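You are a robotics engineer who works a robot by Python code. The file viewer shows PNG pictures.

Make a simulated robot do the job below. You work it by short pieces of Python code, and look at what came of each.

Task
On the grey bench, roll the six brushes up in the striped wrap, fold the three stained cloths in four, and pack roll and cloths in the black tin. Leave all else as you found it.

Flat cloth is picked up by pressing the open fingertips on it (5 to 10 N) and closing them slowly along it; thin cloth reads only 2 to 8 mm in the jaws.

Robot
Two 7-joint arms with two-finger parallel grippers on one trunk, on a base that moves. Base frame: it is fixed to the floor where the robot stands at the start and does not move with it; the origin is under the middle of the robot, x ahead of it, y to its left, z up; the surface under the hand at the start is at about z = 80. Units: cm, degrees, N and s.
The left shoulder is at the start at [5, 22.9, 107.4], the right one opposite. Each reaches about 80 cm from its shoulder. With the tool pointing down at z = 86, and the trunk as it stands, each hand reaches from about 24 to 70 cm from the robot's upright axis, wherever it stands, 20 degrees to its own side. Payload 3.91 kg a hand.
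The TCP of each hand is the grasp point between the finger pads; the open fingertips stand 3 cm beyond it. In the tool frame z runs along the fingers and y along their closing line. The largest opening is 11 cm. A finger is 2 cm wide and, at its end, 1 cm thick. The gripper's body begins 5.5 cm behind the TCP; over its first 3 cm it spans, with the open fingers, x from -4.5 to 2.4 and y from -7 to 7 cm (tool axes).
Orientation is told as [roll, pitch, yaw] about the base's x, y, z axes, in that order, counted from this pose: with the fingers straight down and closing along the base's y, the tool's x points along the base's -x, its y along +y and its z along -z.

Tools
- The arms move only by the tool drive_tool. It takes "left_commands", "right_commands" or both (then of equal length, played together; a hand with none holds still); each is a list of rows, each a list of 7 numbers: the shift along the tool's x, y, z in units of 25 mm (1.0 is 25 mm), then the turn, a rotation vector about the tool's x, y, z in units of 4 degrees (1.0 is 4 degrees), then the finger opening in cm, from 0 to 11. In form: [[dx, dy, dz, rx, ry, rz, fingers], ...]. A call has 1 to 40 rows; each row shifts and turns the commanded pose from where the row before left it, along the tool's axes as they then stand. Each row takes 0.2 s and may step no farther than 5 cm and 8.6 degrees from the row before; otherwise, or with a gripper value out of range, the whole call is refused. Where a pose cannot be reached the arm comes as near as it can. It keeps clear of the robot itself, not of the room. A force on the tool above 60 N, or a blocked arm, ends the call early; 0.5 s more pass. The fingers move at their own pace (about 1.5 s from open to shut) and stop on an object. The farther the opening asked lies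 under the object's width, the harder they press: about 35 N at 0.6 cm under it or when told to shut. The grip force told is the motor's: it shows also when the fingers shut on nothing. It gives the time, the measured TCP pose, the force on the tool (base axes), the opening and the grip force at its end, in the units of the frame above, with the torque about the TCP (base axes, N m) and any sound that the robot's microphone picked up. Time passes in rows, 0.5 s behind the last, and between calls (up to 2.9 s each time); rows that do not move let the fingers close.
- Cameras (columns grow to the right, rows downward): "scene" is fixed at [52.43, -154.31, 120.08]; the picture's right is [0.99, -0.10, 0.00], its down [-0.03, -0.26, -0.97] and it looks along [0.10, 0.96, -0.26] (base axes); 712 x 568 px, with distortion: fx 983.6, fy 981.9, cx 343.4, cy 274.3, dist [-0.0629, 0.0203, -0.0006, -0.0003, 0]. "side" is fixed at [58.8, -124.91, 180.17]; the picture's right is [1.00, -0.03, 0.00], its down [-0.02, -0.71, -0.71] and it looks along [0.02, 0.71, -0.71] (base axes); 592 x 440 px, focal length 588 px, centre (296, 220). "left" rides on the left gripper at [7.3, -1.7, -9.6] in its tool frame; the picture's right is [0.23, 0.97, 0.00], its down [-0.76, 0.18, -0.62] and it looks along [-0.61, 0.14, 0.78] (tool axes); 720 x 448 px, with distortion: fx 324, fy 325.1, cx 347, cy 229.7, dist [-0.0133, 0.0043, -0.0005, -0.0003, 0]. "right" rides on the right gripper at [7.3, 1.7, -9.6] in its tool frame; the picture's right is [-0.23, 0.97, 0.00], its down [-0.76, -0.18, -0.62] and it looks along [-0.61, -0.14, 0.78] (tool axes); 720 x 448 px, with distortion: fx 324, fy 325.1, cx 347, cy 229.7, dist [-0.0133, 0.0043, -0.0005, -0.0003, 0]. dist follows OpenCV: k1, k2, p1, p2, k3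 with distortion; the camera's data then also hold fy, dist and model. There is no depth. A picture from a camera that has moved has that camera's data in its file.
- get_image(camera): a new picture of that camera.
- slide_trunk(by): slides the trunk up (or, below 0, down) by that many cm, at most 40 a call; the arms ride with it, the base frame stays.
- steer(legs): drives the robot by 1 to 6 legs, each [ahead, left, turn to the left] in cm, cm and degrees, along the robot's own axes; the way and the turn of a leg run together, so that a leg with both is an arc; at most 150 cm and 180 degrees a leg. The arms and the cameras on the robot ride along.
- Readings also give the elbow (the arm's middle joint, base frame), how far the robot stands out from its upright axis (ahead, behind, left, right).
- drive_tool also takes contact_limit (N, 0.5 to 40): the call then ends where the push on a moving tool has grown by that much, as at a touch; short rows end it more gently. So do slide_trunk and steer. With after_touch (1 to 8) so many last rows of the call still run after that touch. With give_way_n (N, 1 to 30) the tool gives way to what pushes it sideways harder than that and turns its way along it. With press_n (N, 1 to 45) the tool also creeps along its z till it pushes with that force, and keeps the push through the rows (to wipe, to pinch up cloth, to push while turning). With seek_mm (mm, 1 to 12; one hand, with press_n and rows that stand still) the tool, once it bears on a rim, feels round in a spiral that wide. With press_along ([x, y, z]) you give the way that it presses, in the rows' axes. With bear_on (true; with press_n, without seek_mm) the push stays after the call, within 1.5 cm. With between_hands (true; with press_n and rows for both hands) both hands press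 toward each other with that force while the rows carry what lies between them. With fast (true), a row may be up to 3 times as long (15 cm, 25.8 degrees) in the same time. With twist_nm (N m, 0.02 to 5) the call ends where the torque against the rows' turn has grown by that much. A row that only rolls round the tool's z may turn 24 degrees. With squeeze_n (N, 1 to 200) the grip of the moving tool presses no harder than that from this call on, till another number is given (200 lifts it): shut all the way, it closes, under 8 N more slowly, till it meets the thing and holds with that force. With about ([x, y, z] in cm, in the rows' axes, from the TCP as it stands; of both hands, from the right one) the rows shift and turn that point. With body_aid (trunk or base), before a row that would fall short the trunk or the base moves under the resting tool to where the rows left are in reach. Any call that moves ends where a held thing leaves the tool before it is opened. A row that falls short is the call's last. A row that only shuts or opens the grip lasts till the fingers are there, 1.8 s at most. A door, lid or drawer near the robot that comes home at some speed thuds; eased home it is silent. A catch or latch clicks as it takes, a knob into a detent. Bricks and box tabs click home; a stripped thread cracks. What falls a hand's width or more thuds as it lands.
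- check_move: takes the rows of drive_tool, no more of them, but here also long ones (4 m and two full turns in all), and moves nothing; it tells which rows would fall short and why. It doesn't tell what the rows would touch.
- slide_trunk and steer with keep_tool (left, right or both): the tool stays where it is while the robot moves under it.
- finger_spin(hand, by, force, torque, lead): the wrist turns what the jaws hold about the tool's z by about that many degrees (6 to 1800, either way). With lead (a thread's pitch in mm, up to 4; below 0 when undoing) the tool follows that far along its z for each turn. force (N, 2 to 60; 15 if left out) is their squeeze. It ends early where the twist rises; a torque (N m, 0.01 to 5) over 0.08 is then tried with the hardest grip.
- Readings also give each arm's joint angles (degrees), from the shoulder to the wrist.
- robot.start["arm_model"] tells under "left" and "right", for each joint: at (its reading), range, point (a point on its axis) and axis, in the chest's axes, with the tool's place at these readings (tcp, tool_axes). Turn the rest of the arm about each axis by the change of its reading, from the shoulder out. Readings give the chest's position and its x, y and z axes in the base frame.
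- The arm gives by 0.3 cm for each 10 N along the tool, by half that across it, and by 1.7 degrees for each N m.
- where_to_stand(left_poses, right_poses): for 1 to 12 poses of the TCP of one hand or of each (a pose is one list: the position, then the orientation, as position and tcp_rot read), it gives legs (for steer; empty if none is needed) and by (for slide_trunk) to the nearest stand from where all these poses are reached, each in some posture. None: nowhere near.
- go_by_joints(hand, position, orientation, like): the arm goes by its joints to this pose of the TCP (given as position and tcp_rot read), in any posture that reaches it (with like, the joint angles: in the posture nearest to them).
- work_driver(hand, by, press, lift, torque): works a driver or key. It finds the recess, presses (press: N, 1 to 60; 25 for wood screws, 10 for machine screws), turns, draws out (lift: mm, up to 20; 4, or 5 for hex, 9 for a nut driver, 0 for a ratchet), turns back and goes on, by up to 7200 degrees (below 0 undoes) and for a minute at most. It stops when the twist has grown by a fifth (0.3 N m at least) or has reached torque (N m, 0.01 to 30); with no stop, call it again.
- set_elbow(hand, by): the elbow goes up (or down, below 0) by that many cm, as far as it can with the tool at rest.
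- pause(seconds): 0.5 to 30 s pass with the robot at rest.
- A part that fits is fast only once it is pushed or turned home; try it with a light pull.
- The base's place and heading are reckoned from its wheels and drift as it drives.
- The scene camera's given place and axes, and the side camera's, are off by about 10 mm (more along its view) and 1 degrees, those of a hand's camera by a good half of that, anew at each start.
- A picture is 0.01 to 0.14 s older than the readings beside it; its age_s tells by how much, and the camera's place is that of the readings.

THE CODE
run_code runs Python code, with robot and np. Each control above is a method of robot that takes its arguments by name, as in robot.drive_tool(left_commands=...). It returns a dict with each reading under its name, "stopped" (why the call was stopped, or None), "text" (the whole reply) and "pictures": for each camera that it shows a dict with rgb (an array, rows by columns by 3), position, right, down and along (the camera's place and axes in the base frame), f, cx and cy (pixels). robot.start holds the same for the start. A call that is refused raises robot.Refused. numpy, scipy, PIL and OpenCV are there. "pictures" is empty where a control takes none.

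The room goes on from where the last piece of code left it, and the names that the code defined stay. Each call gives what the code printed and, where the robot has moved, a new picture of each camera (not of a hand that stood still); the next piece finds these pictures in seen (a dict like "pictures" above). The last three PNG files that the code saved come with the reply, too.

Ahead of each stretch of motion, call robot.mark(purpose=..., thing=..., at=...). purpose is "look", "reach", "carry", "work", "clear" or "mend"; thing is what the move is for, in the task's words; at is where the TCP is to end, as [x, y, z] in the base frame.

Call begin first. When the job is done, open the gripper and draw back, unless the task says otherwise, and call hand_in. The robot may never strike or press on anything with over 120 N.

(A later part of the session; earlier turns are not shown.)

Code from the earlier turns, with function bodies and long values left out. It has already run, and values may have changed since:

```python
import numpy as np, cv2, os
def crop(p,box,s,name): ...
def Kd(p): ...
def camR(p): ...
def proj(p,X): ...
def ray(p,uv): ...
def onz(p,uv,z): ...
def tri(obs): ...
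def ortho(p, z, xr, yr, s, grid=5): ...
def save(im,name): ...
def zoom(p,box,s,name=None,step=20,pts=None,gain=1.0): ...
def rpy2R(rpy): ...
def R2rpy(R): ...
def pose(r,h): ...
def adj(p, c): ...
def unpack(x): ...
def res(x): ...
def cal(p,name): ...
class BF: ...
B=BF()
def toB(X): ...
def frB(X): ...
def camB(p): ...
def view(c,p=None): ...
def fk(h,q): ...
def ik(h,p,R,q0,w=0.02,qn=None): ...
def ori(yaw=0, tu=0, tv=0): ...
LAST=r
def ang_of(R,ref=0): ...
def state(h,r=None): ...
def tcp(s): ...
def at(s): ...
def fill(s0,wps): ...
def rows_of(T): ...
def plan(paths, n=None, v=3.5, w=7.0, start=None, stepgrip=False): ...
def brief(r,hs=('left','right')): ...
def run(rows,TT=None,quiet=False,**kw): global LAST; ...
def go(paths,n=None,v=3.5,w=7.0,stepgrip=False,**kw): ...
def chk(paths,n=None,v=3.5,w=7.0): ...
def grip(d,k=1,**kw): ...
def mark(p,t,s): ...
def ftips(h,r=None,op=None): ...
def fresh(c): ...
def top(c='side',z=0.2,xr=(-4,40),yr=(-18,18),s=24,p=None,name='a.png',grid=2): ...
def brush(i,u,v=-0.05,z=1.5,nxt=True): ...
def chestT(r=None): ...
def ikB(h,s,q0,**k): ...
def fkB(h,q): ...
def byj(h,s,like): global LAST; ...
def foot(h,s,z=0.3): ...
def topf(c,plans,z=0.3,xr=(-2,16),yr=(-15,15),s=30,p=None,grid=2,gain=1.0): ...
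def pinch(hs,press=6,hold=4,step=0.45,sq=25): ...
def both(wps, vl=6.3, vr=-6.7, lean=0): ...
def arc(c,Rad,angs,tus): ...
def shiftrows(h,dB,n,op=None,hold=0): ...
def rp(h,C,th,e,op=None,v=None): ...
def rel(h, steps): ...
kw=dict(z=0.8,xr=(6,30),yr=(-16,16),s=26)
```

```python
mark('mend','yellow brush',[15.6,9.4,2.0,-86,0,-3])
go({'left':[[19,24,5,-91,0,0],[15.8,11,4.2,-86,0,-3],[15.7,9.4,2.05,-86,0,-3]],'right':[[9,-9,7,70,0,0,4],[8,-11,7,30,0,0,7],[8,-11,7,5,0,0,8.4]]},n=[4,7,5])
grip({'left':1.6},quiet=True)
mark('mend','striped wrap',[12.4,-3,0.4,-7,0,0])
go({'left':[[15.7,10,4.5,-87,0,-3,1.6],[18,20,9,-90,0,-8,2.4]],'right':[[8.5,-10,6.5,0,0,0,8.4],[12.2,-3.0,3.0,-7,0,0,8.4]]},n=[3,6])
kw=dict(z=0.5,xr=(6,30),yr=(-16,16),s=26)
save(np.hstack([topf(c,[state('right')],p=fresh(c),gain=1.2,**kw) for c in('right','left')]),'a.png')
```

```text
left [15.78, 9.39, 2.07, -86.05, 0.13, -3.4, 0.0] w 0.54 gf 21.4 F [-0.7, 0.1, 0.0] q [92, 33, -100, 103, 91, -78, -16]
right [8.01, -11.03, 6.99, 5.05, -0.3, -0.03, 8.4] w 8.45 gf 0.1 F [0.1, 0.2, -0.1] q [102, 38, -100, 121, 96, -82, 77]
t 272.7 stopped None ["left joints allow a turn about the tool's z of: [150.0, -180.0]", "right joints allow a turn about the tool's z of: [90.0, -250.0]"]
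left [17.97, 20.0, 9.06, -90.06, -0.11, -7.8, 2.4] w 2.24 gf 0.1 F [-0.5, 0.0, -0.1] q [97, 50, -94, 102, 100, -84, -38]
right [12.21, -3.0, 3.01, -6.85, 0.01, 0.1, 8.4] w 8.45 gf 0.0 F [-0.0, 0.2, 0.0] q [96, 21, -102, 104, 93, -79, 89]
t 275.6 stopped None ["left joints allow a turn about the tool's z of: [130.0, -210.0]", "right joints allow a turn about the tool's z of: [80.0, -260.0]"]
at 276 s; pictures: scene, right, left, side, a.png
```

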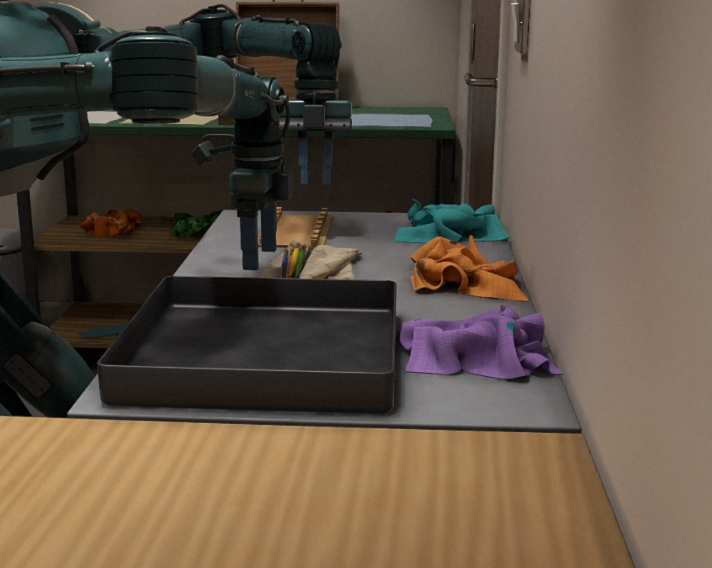

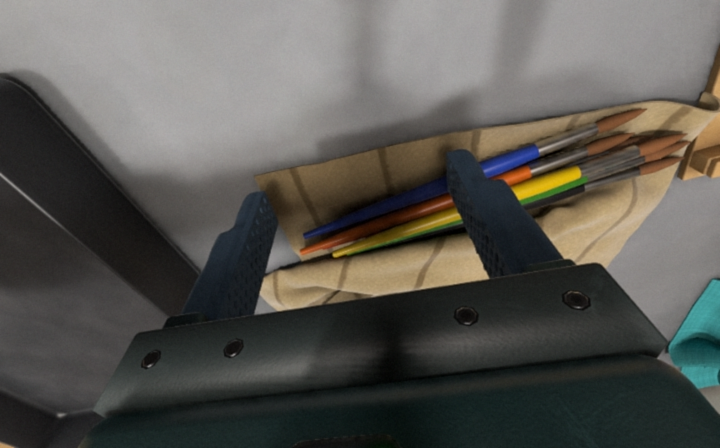

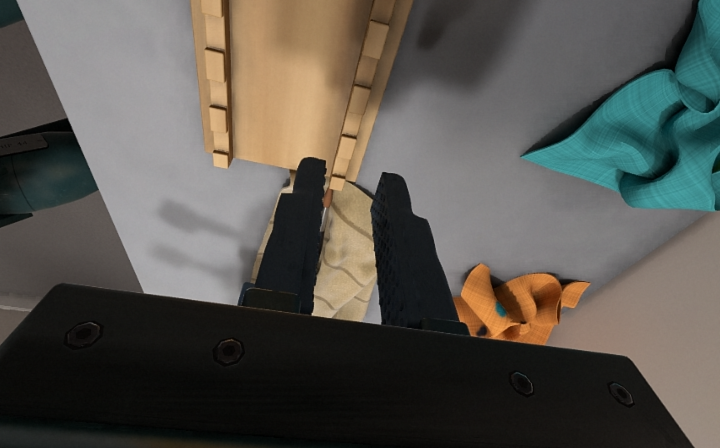

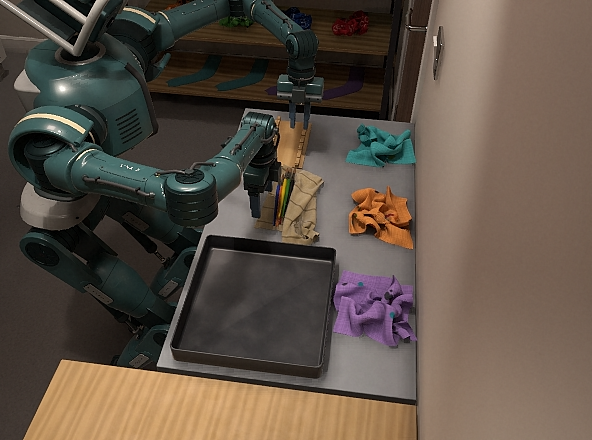

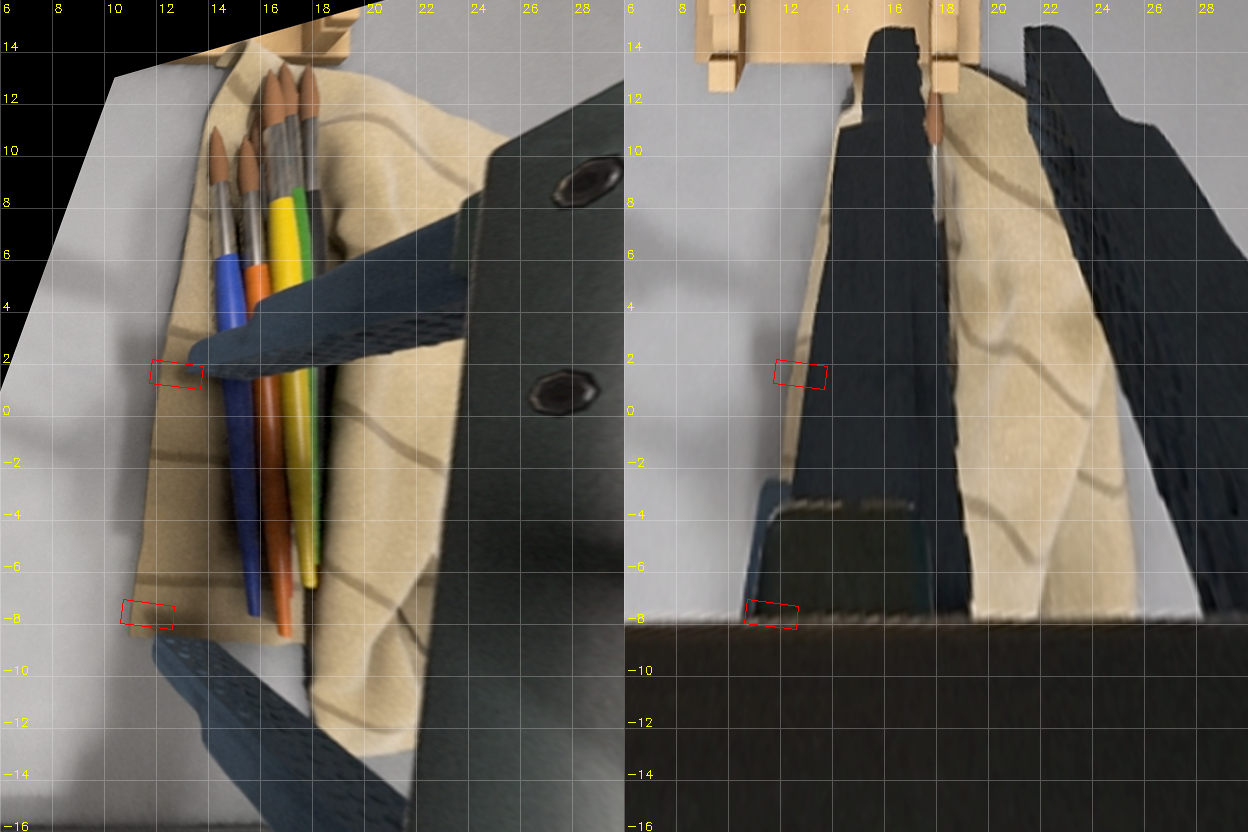

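```python
go({'right':[[12.4,-2.8,0.55,-7,0,0,8.4]]},n=[4],quiet=True)
mark('mend','striped wrap',[3.4,-5.8,0.3,0,0,0])
s0=state('right')
rows,TT=plan({'right':[[11.2,-5.3,s0[2],-4,0,0],[3.4,-5.8,s0[2],1,0,0]]},n=[8,16])
rows['right']=np.vstack([[[0,0,0,0,0,0,8.4]]*5,rows['right']])
r=run(rows,TT,press_n=7,bear_on=True)
kw=dict(z=0.5,xr=(-2,24),yr=(-17,16),s=24)
save(np.hstack([topf(c,[],p=fresh(c),gain=1.2,**kw) for c in('left','side')]),'a.png')
```

```text
right [3.56, -5.77, 0.31, 0.95, 0.4, 0.21, 8.4] w 8.34 gf 0.1 F [1.5, 1.5, 7.5] q [94, 27, -105, 124, 85, -77, 97]
t 283.0 stopped None ["right joints allow a turn about the tool's z of: [70.0, -270.0]"]
at 283 s; pictures: scene, right, side, a.png
```

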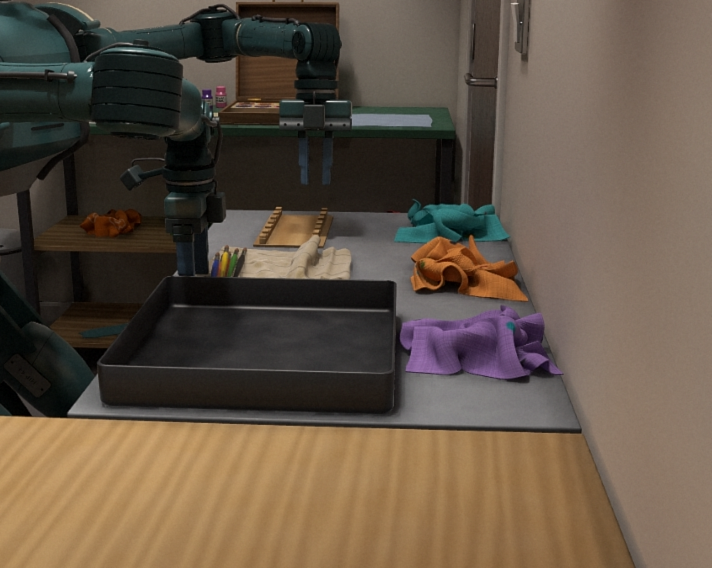

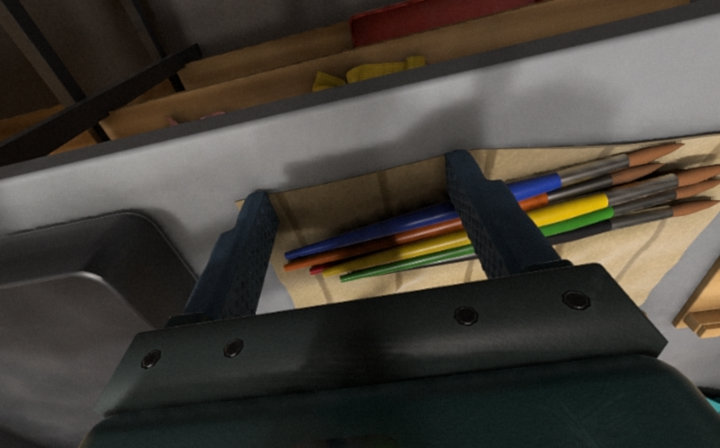

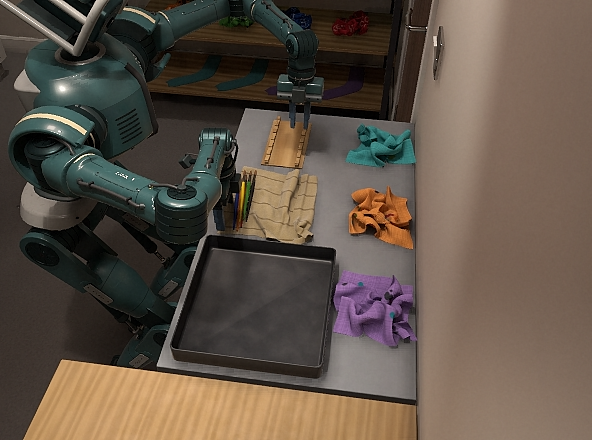

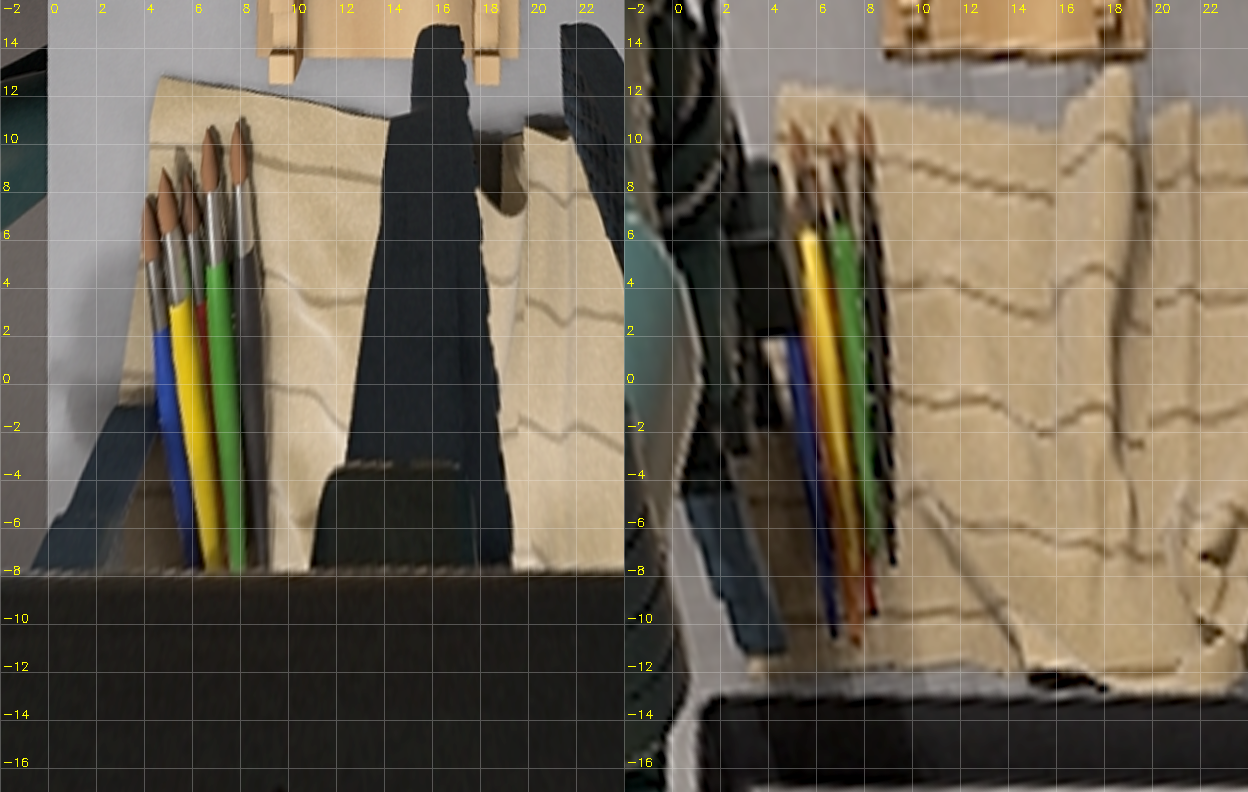

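```python
print(state('left'),state('right'))
```

```text
[ 17.92187326  19.98340176   9.07776101 -89.96323143  -0.09408469
  -7.80007314   2.4       ] [ 3.55894375 -5.77402762  0.31009138  0.94998302  0.39662911  0.2066044
  8.4       ]
at 283 s; pictures: none, as the robot has not moved
```

```python
ps=fresh('side'); pl=fresh('left'); pr=fresh('right'); pc=fresh('scene')
top(p=ps,z=0.3,xr=(-4,50),yr=(-48,40),s=11,name='a.png',grid=5)
save(np.vstack([pl['rgb'],pr['rgb']]),'b.png')
top(p=ps,z=0.3,xr=(-2,34),yr=(-16,16),s=28,name='c.png',grid=2)
```

```text
at 283 s; pictures: a.png, b.png, c.png
```

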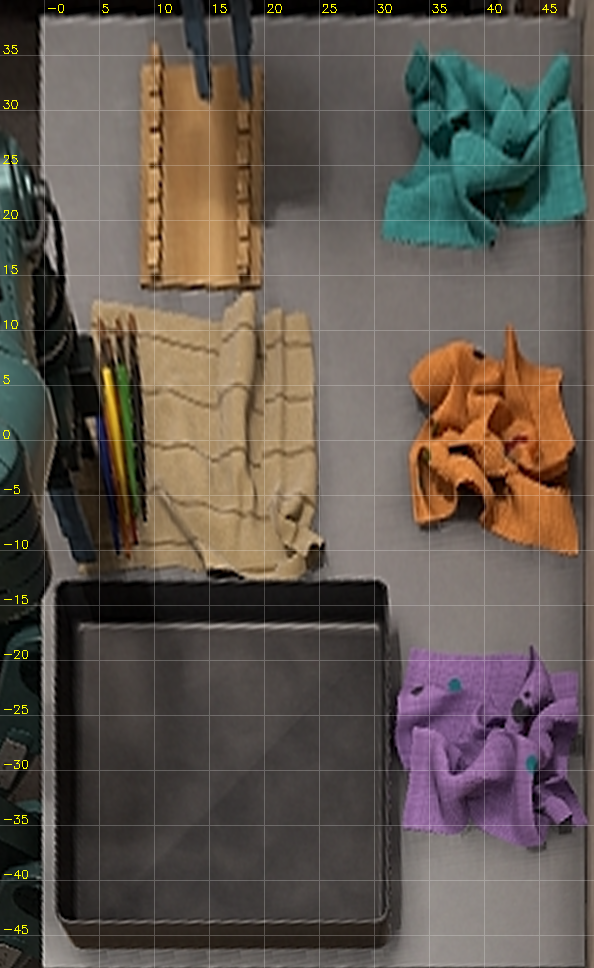

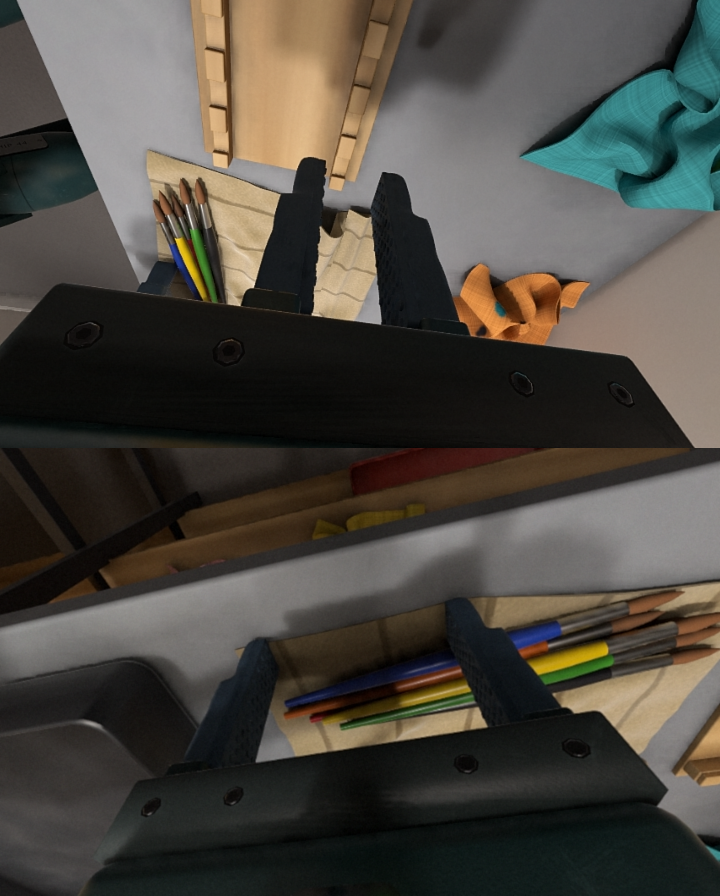

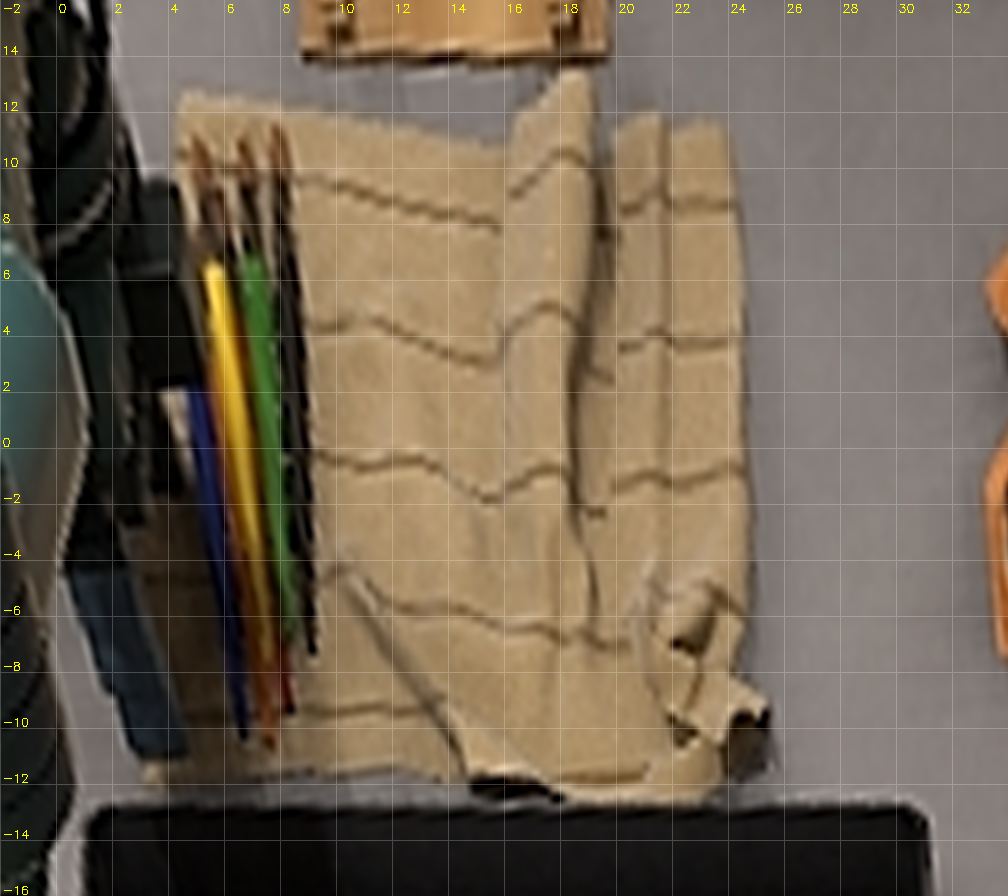

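```python
def box_of(p,pts,m=5):
    q=proj(p,np.array(pts,float)); return (int(q[:,0].min()-m),int(q[:,1].min()-m),int(q[:,0].max()+m),int(q[:,1].max()+m))
P=[[12,-14,0],[28,-14,0],[12,14,3],[28,14,3]]
b=box_of(ps,P); print(b); zoom(ps,b,9,'a.png',step=0,gain=1.1)
P=[[0,-14,0],[28,-14,0],[0,14,3],[28,14,3]]
b=box_of(pc,P); print(b); zoom(pc,b,6,'b.png',step=0,gain=1.1)
zoom(pl,(130,130,420,320),4,'c.png',step=20)
```

```text
(247, 152, 338, 256)
(148, 222, 381, 312)
at 283 s; pictures: a.png, b.png, c.png
```

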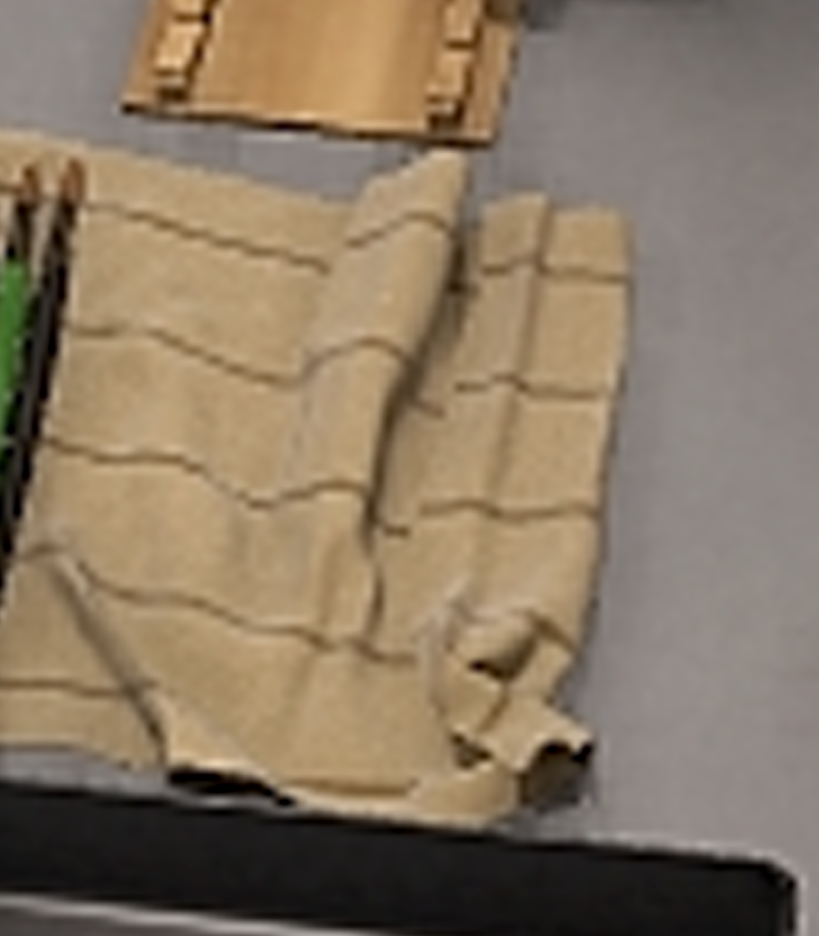

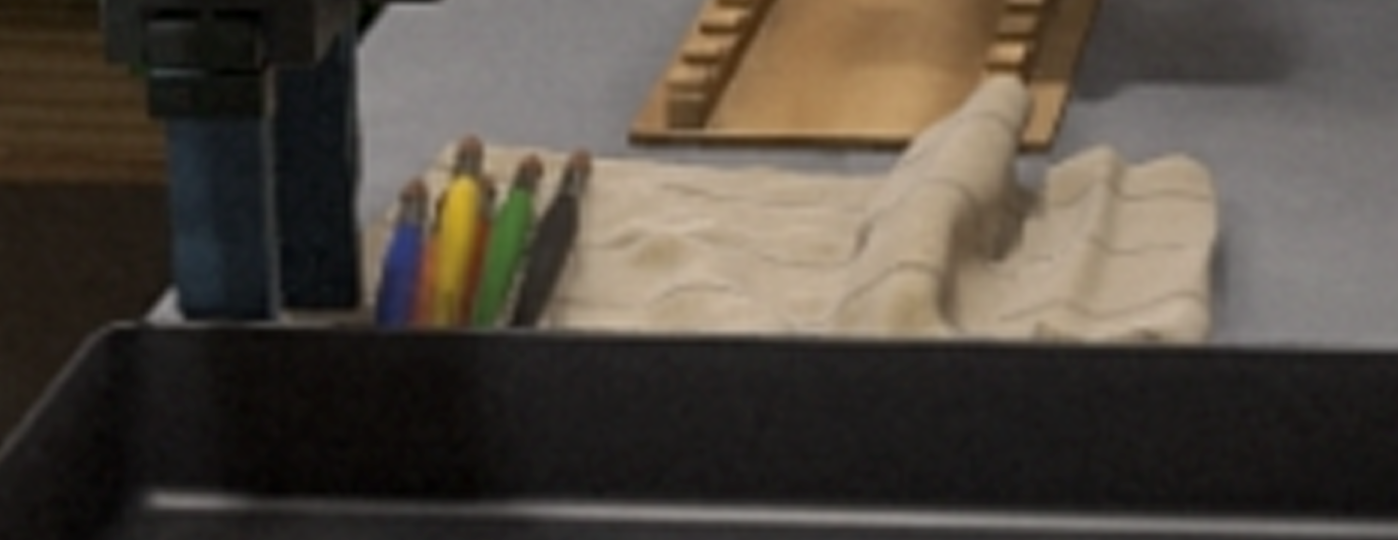

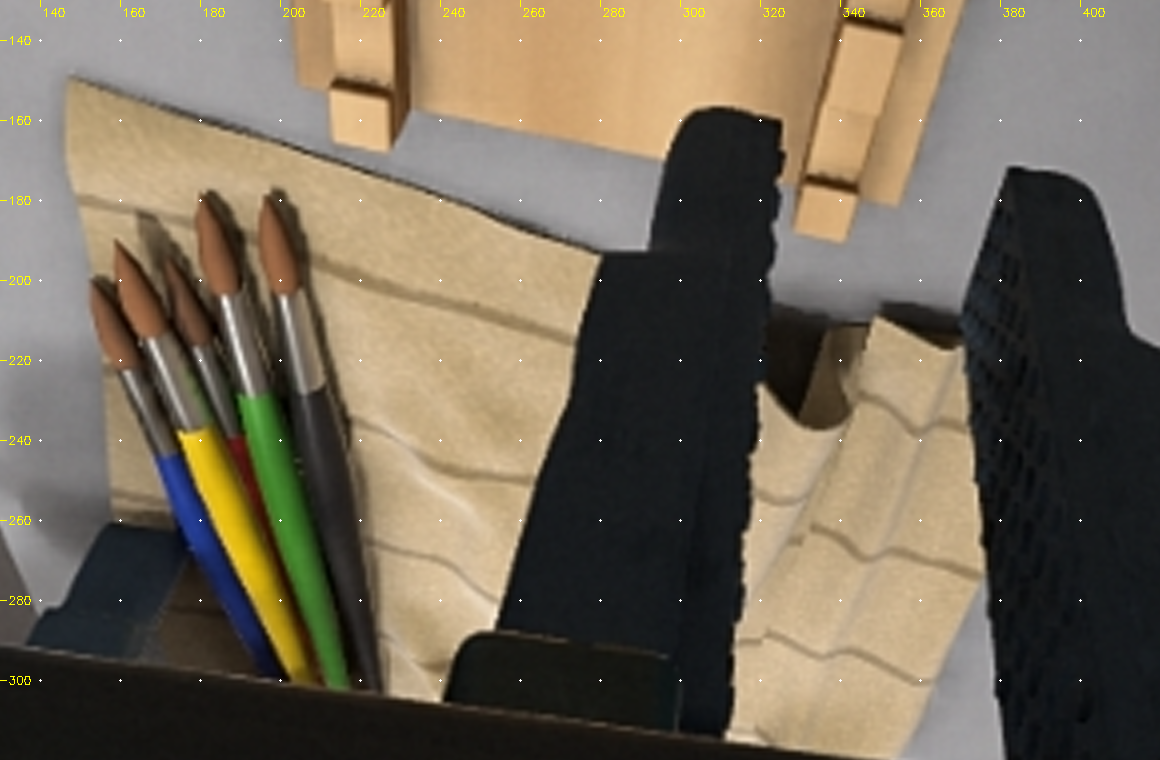

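```python
print(LAST['text'][:1500])
am=robot.start['arm_model']['left']
print([ (j['range']) for j in am['joints']] if 'joints' in am else am.keys())
for y,u0 in ((-180,14.3),(0,18.5)):
    try:
        print(y, chk({'left':[[u0+3,6,7,(y-90)/2,0,-3,8],[u0,-0.6,3.5,y,0,0,11],[u0,-0.6,0.6,y,0,0,11],[24,-1.2,0.6,y,0,0,11],[31.5,-1.5,0.65,y,4,0,11]]}))
    except Exception as e: print(y,'ERR',e)
```

```text
time_s: 283.0
left_position: [63.2, -0.06, 91.8]
left_tcp_rot: [-0.1, -7.8, -99.3]
left_ft_force: [-0.5, -0.1, 0.0]
left_wrist_torque: [0.0, -0.06, 0.0]
left_grip_width: 2.24
left_grip_force: 0.1
left_joint angles: [97.4, 50.0, -94.4, 102.5, 99.8, -84.1, -38.1]
left_elbow: [47.6, 27.88, 110.29]
right_position: [44.75, -23.55, 83.06]
right_tcp_rot: [0.2, -0.4, -8.4]
right_ft_force: [1.7, 1.2, 7.5]
right_still pressing with: 7
right_wrist_torque: [-0.11, -0.01, -0.01]
right_grip_width: 8.34
right_grip_force: 0.1
right_joint angles: [93.8, 26.7, -105.4, 124.2, 84.6, -76.6, 96.9]
right_elbow: [41.81, -52.71, 109.09]
right joints allow a turn about the tool's z of: [70.0, -270.0]
trunk travel left (down, up): [-29.7, 20.6]
robot x, y, heading: [14.53, -12.62, -9.5]
stands out: [52.0, 30.0, 52.0, 42.0]
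chest position: [14.36, -12.65, 107.74]
chest axes: [[0.9869, -0.1611, 0.0003], [0.1611, 0.9869, -0.0002], [-0.0002, 0.0002, 1.0]]
dict_keys(['at', 'range', 'point', 'axis', 'slides', 'tcp', 'tool_axes'])
24 rows: every row is in reach
-180 {'stopped': None, 'text': 'every row is in reach', 'every row is in reach': '', 'pictures': {}}
23 rows: every row is in reach
0 {'stopped': None, 'text': 'every row is in reach', 'every row is in reach': '', 'pictures': {}}
at 283 s; pictures: scene, side
```

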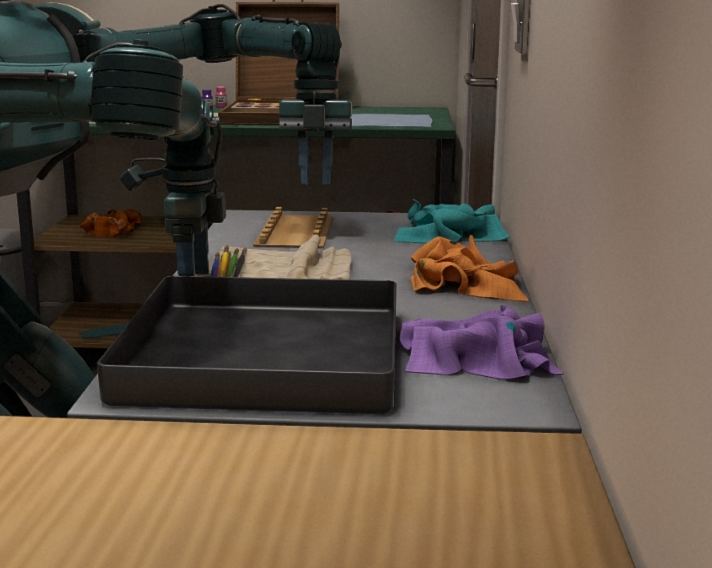

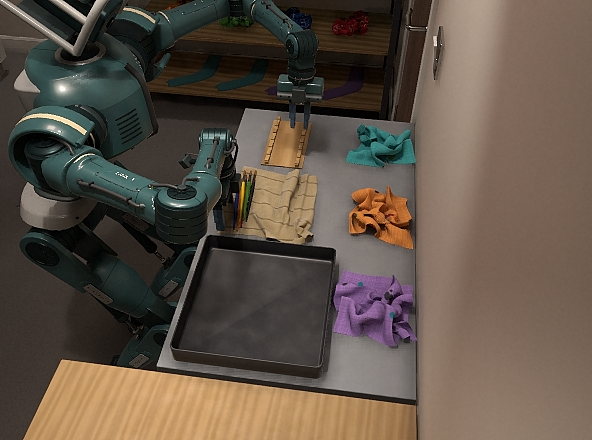

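```python
mark('mend','striped wrap',[14.6,-0.6,0.65,-180,0,0,11])
r=go({'left':[[17.5,6,7,-140,0,-3,8],[14.8,-0.5,3.2,-180,-3,0,11],[14.6,-0.6,0.75,-180,-2,0,11]]},squeeze_n=25)
print(r['right_ft_force'],r.get('right_still pressing with'))
save(fresh('left')['rgb'],'a.png')
```

```text
left [14.73, -0.62, 0.69, -179.85, -1.8, -0.0, 11.0] w 10.99 gf 0.2 F [-0.6, 0.0, 0.0] q [88, 13, -98, 91, 90, -82, -102]
t 287.0 stopped None ["left joints allow a turn about the tool's z of: [70.0, -270.0]"]
[1.3, 0.6, 7.4] 7
at 287 s; pictures: scene, left, side, a.png
```

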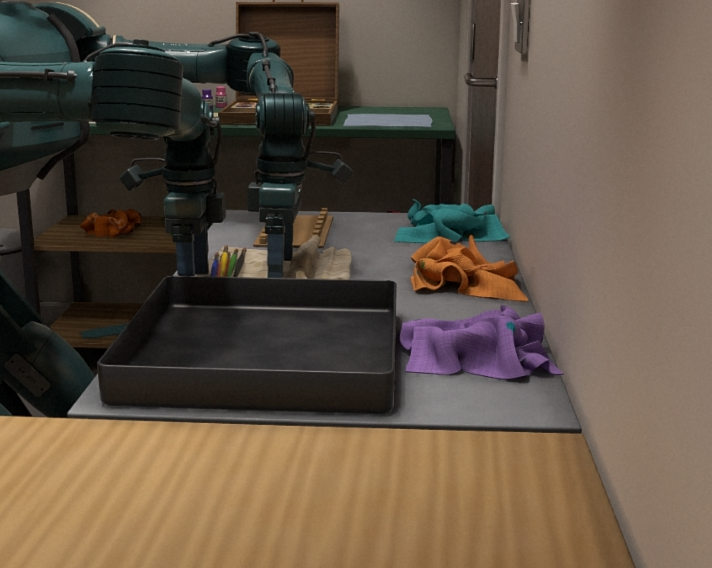

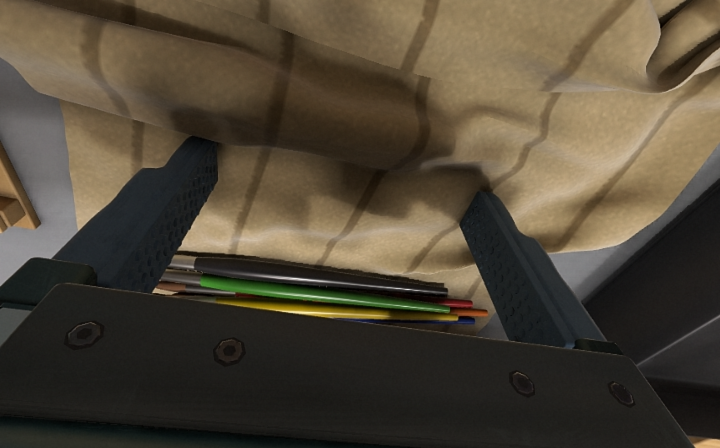

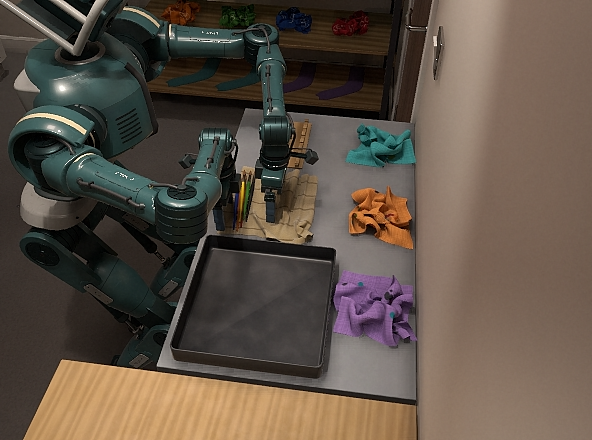

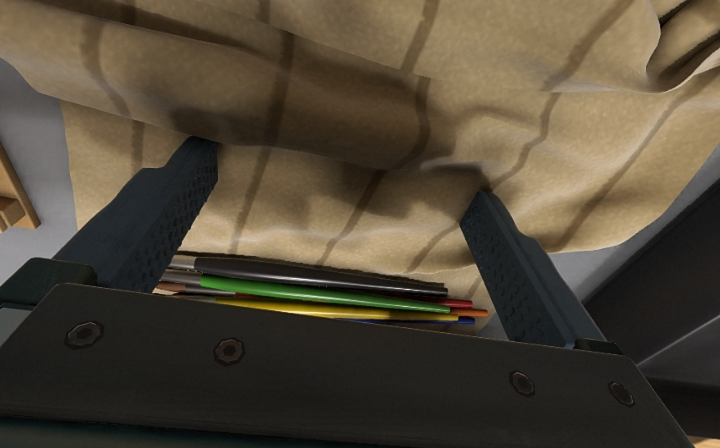

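```python
mark('mend','striped wrap',[31,-1.5,0.65,-180,3,0,11])
r=go({'left':[[17,-0.75,0.58,-180,0,0,11],[24,-1.2,0.6,-180,0,0,11],[31,-1.5,0.65,-180,3,0,11]]},n=[3,7,7],contact_limit=5)
print(r['right_ft_force'],r.get('right_still pressing with'))
top(p=fresh('side'),z=0.3,xr=(-2,38),yr=(-18,16),s=24,name='a.png',grid=2)
```

```text
left [30.98, -1.56, 0.67, -179.95, 2.7, 0.1, 11.0] w 10.99 gf 0.0 F [-0.8, 0.2, -0.1] q [86, -6, -96, 39, 90, -82, -135]
t 293.8 stopped None ["left joints allow a turn about the tool's z of: [30.0, -300.0]"]
[1.3, -0.4, 7.6] 7
at 294 s; pictures: scene, left, side, a.png
```

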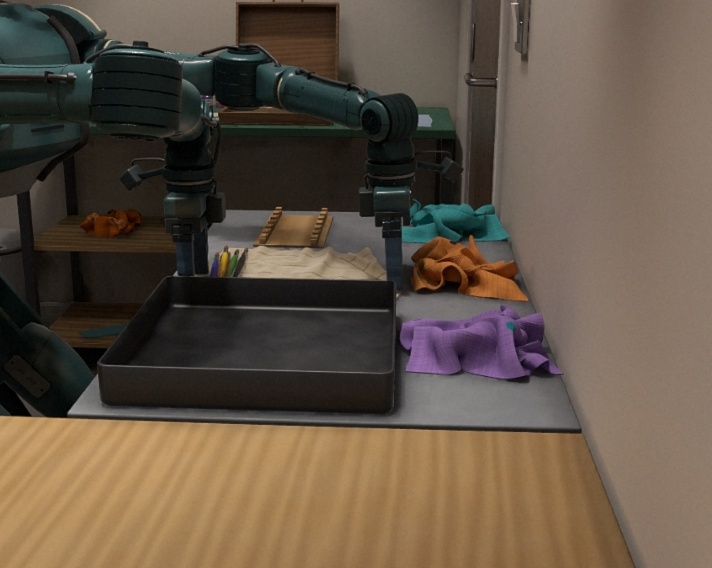

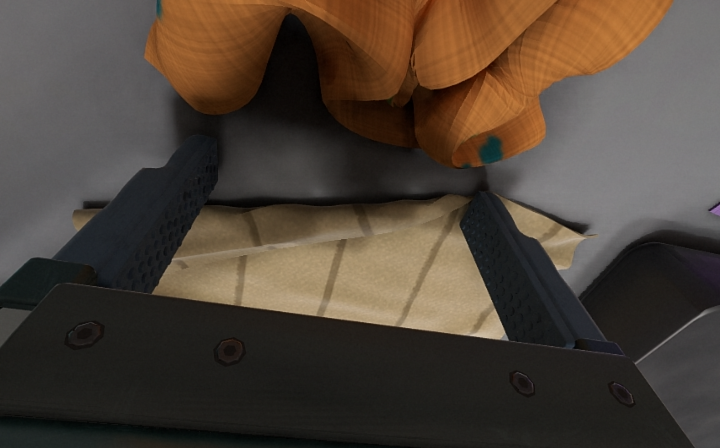

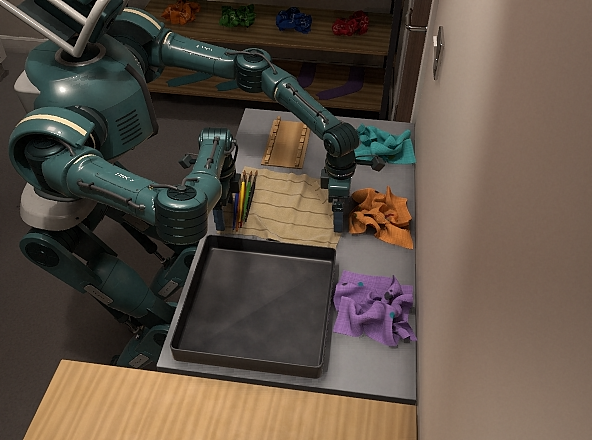

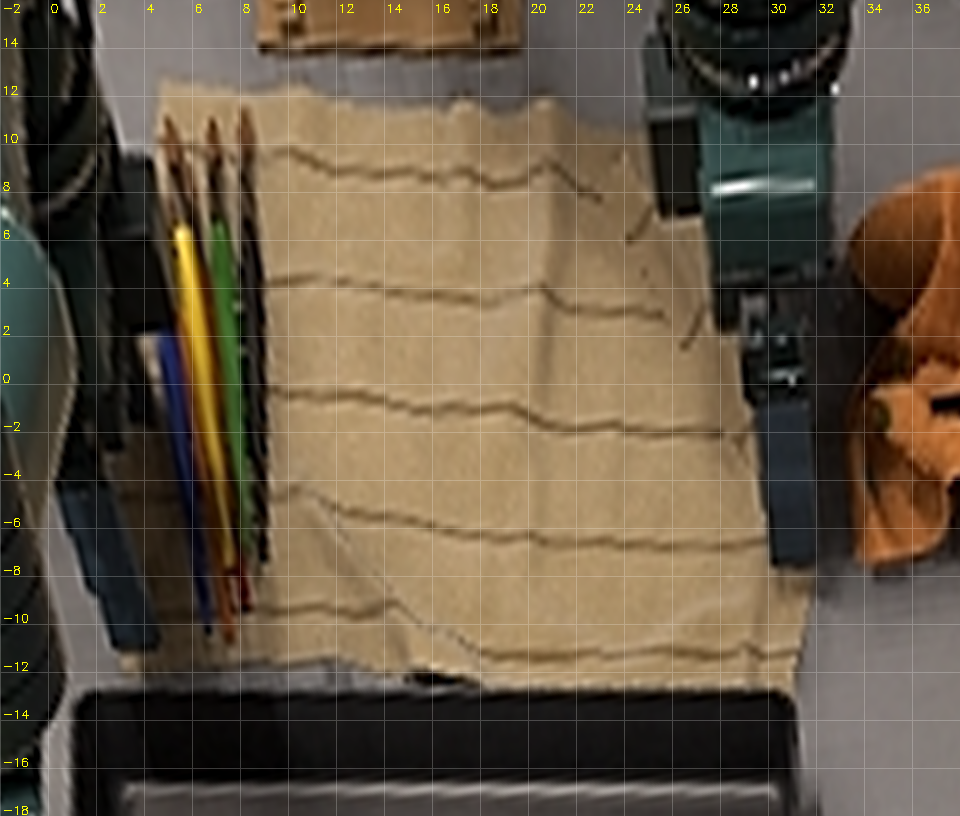

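```python
mark('mend','striped wrap',[20.5,7,4.5,-90,0,0,2.4])
r=go({'left':[[30,-1,3.5,-176,0,0,9.5],[24,4.5,5.5,-130,0,0,5],[20.5,7,4.5,-92,0,0,2.4]]})
pl=fresh('left'); ps=fresh('side')
save(topf('left',[],z=0.5,xr=(14,34),yr=(-4,16),s=40,p=pl),'a.png')
top(p=ps,z=0.3,xr=(-2,38),yr=(-18,16),s=24,name='b.png',grid=2)
```

```text
left [20.53, 7.04, 4.38, -92.15, 0.3, -0.11, 2.4] w 2.4 gf 0.1 F [-0.5, -0.2, -0.2] q [94, 23, -98, 88, 94, -83, -27]
t 297.4 stopped None ["left joints allow a turn about the tool's z of: [140.0, -200.0]"]
at 297 s; pictures: scene, left, side, a.png, b.png
```

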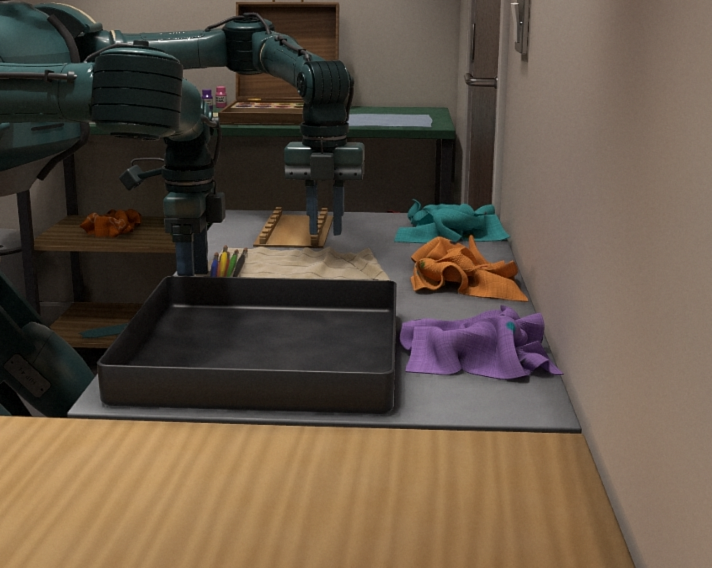

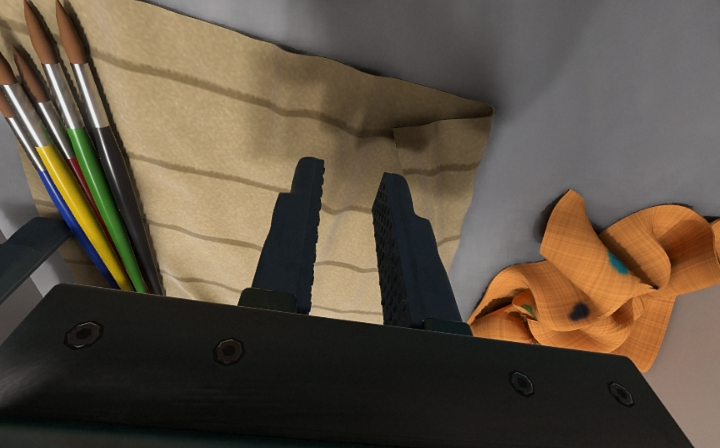

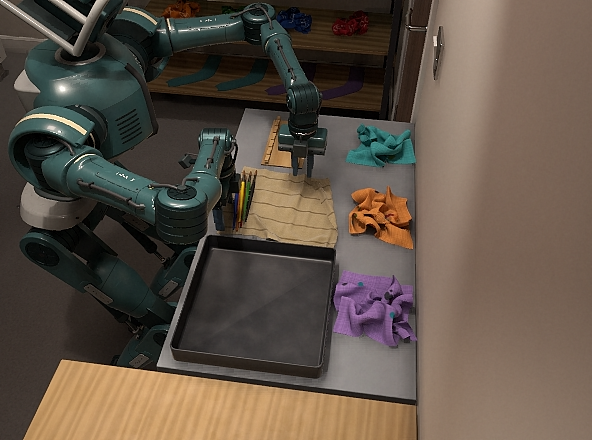

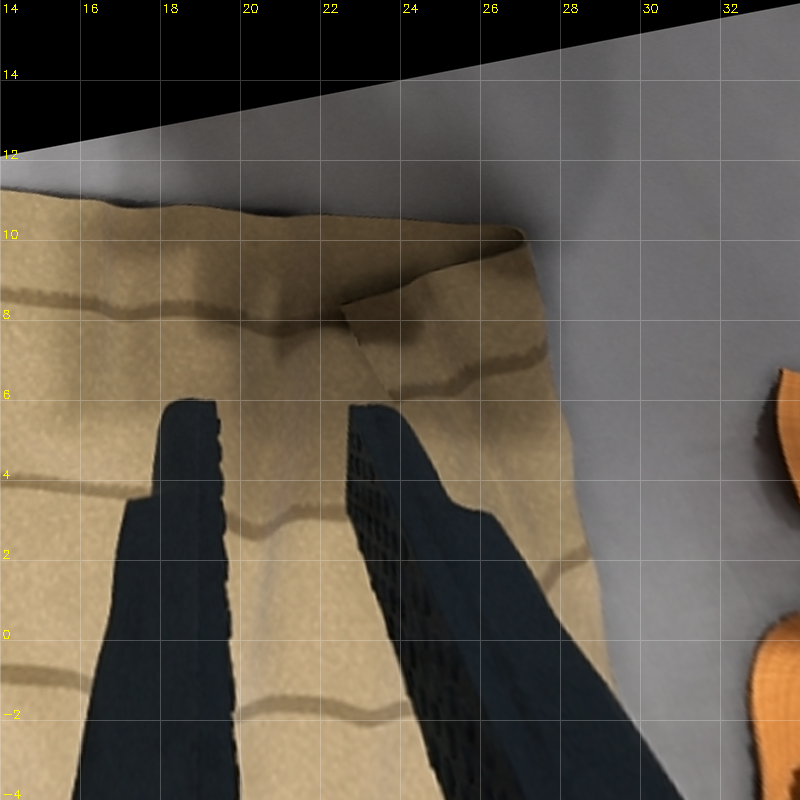

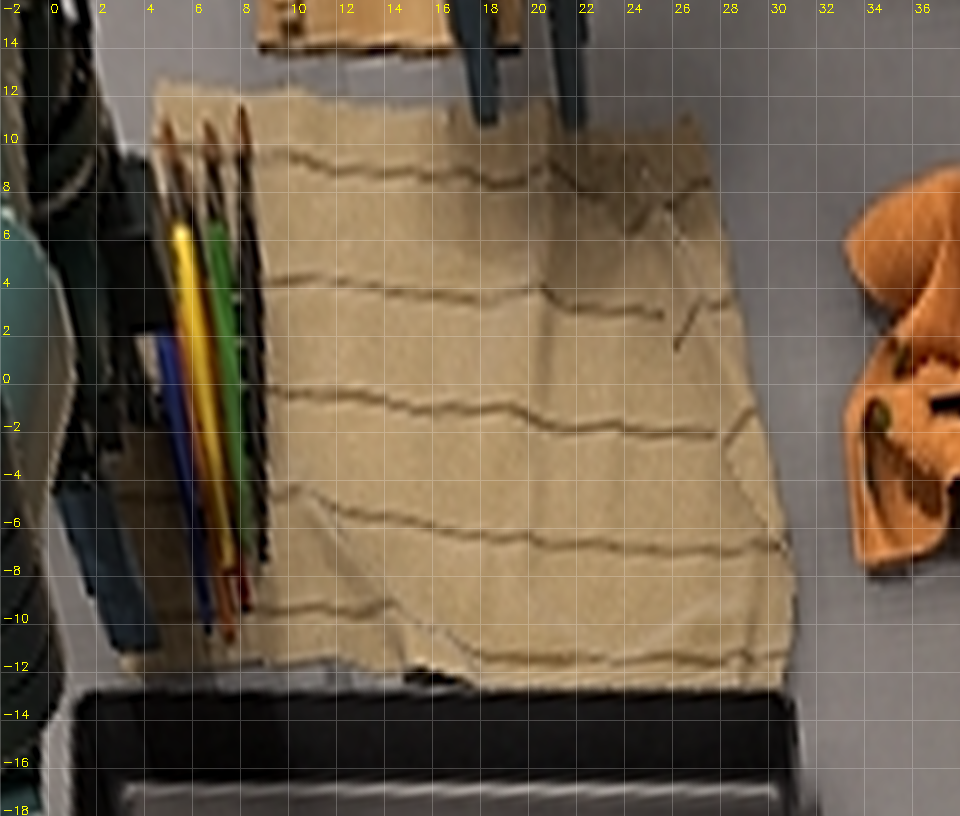

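```python
mark('mend','striped wrap',[33,10.3,0.5,-78,0,0,0])
r=go({'left':[[22.6,7.4,2.6,-82,0,0,0.0],[23.3,7.6,1.15,-78,0,0,0.0]]},n=[3,3],stepgrip=True)
r=go({'left':[[23.35,7.6,0.25,-78,0,0,0]]},n=[8],contact_limit=2.0)
print(state('left'))
```

```text
left [23.29, 7.69, 1.13, -77.75, -0.2, -0.04, 0.0] w 0.0 gf 22.7 F [-0.8, -0.0, -0.2] q [90, 21, -99, 80, 92, -81, -19]
t 298.9 stopped None ["left joints allow a turn about the tool's z of: [150.0, -190.0]"]
left [23.31, 7.55, 0.47, -78.15, -0.08, -0.12, 0.0] w 0.0 gf 22.7 F [-0.3, 0.1, 0.8] q [90, 20, -100, 80, 92, -80, -19]
t 301.1 stopped stopped in row 8 (left hand): the force on the tool changed by as much as was asked; the commanded pose now lies on the row's line, as far along as the tool got ["left joints allow a turn about the tool's z of: [150.0, -190.0]", "stopped in row 8 (left hand): the force on the tool changed by as much as was asked; the commanded pose now lies on the row's line, as far along as the tool got"]
[ 2.33095675e+01  7.54900264e+00  4.70009139e-01 -7.81501672e+01
 -7.73340169e-02 -1.18403751e-01  0.00000000e+00]
at 301 s; pictures: scene, left, side
```

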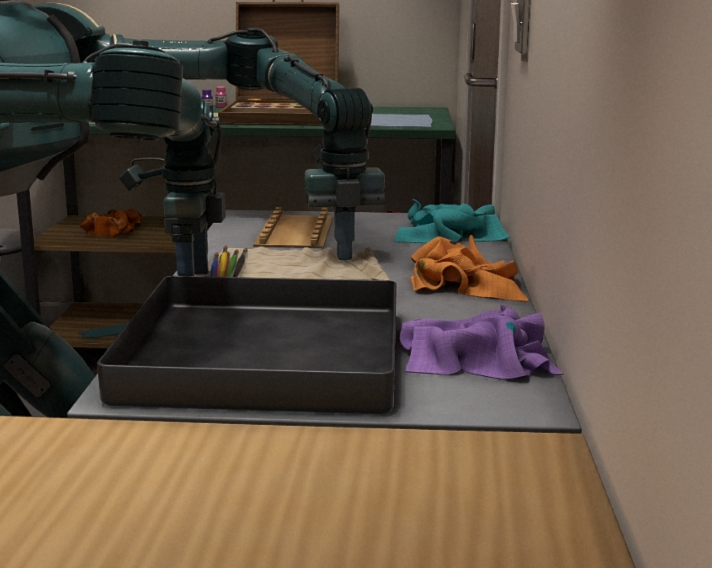

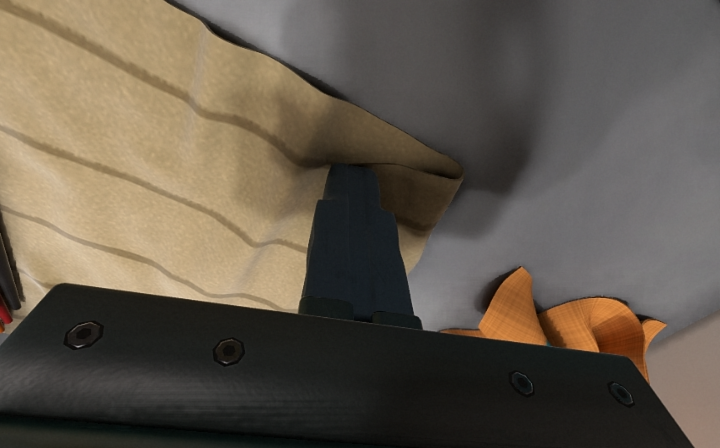

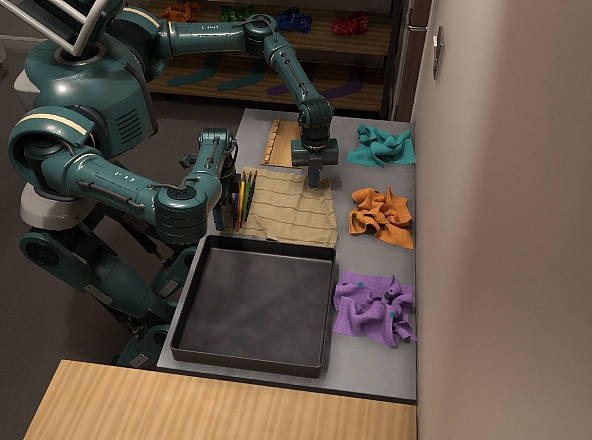

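```python
r=go({'left':[[24.3,7.8,0.40,-78,0,0,0],[29,9.0,0.41,-78,0,0,0],[33.2,9.9,0.45,-78,0,0,0]]},n=[2,5,5],contact_limit=7)
print(r['right_ft_force'],r.get('right_still pressing with'))
pl=fresh('left'); ps=fresh('side')
top(p=ps,z=0.3,xr=(-2,38),yr=(-18,16),s=24,name='b.png',grid=2)
```

```text
left [33.17, 9.96, 0.48, -78.15, 0.25, 0.26, 0.0] w 0.0 gf 22.7 F [-1.0, -0.1, 0.0] q [87, 8, -96, 44, 92, -83, -43]
t 305.6 stopped None ["left joints allow a turn about the tool's z of: [130.0, -210.0]"]
[0.0, -1.0, 7.6] 7
at 306 s; pictures: scene, left, side, b.png
```

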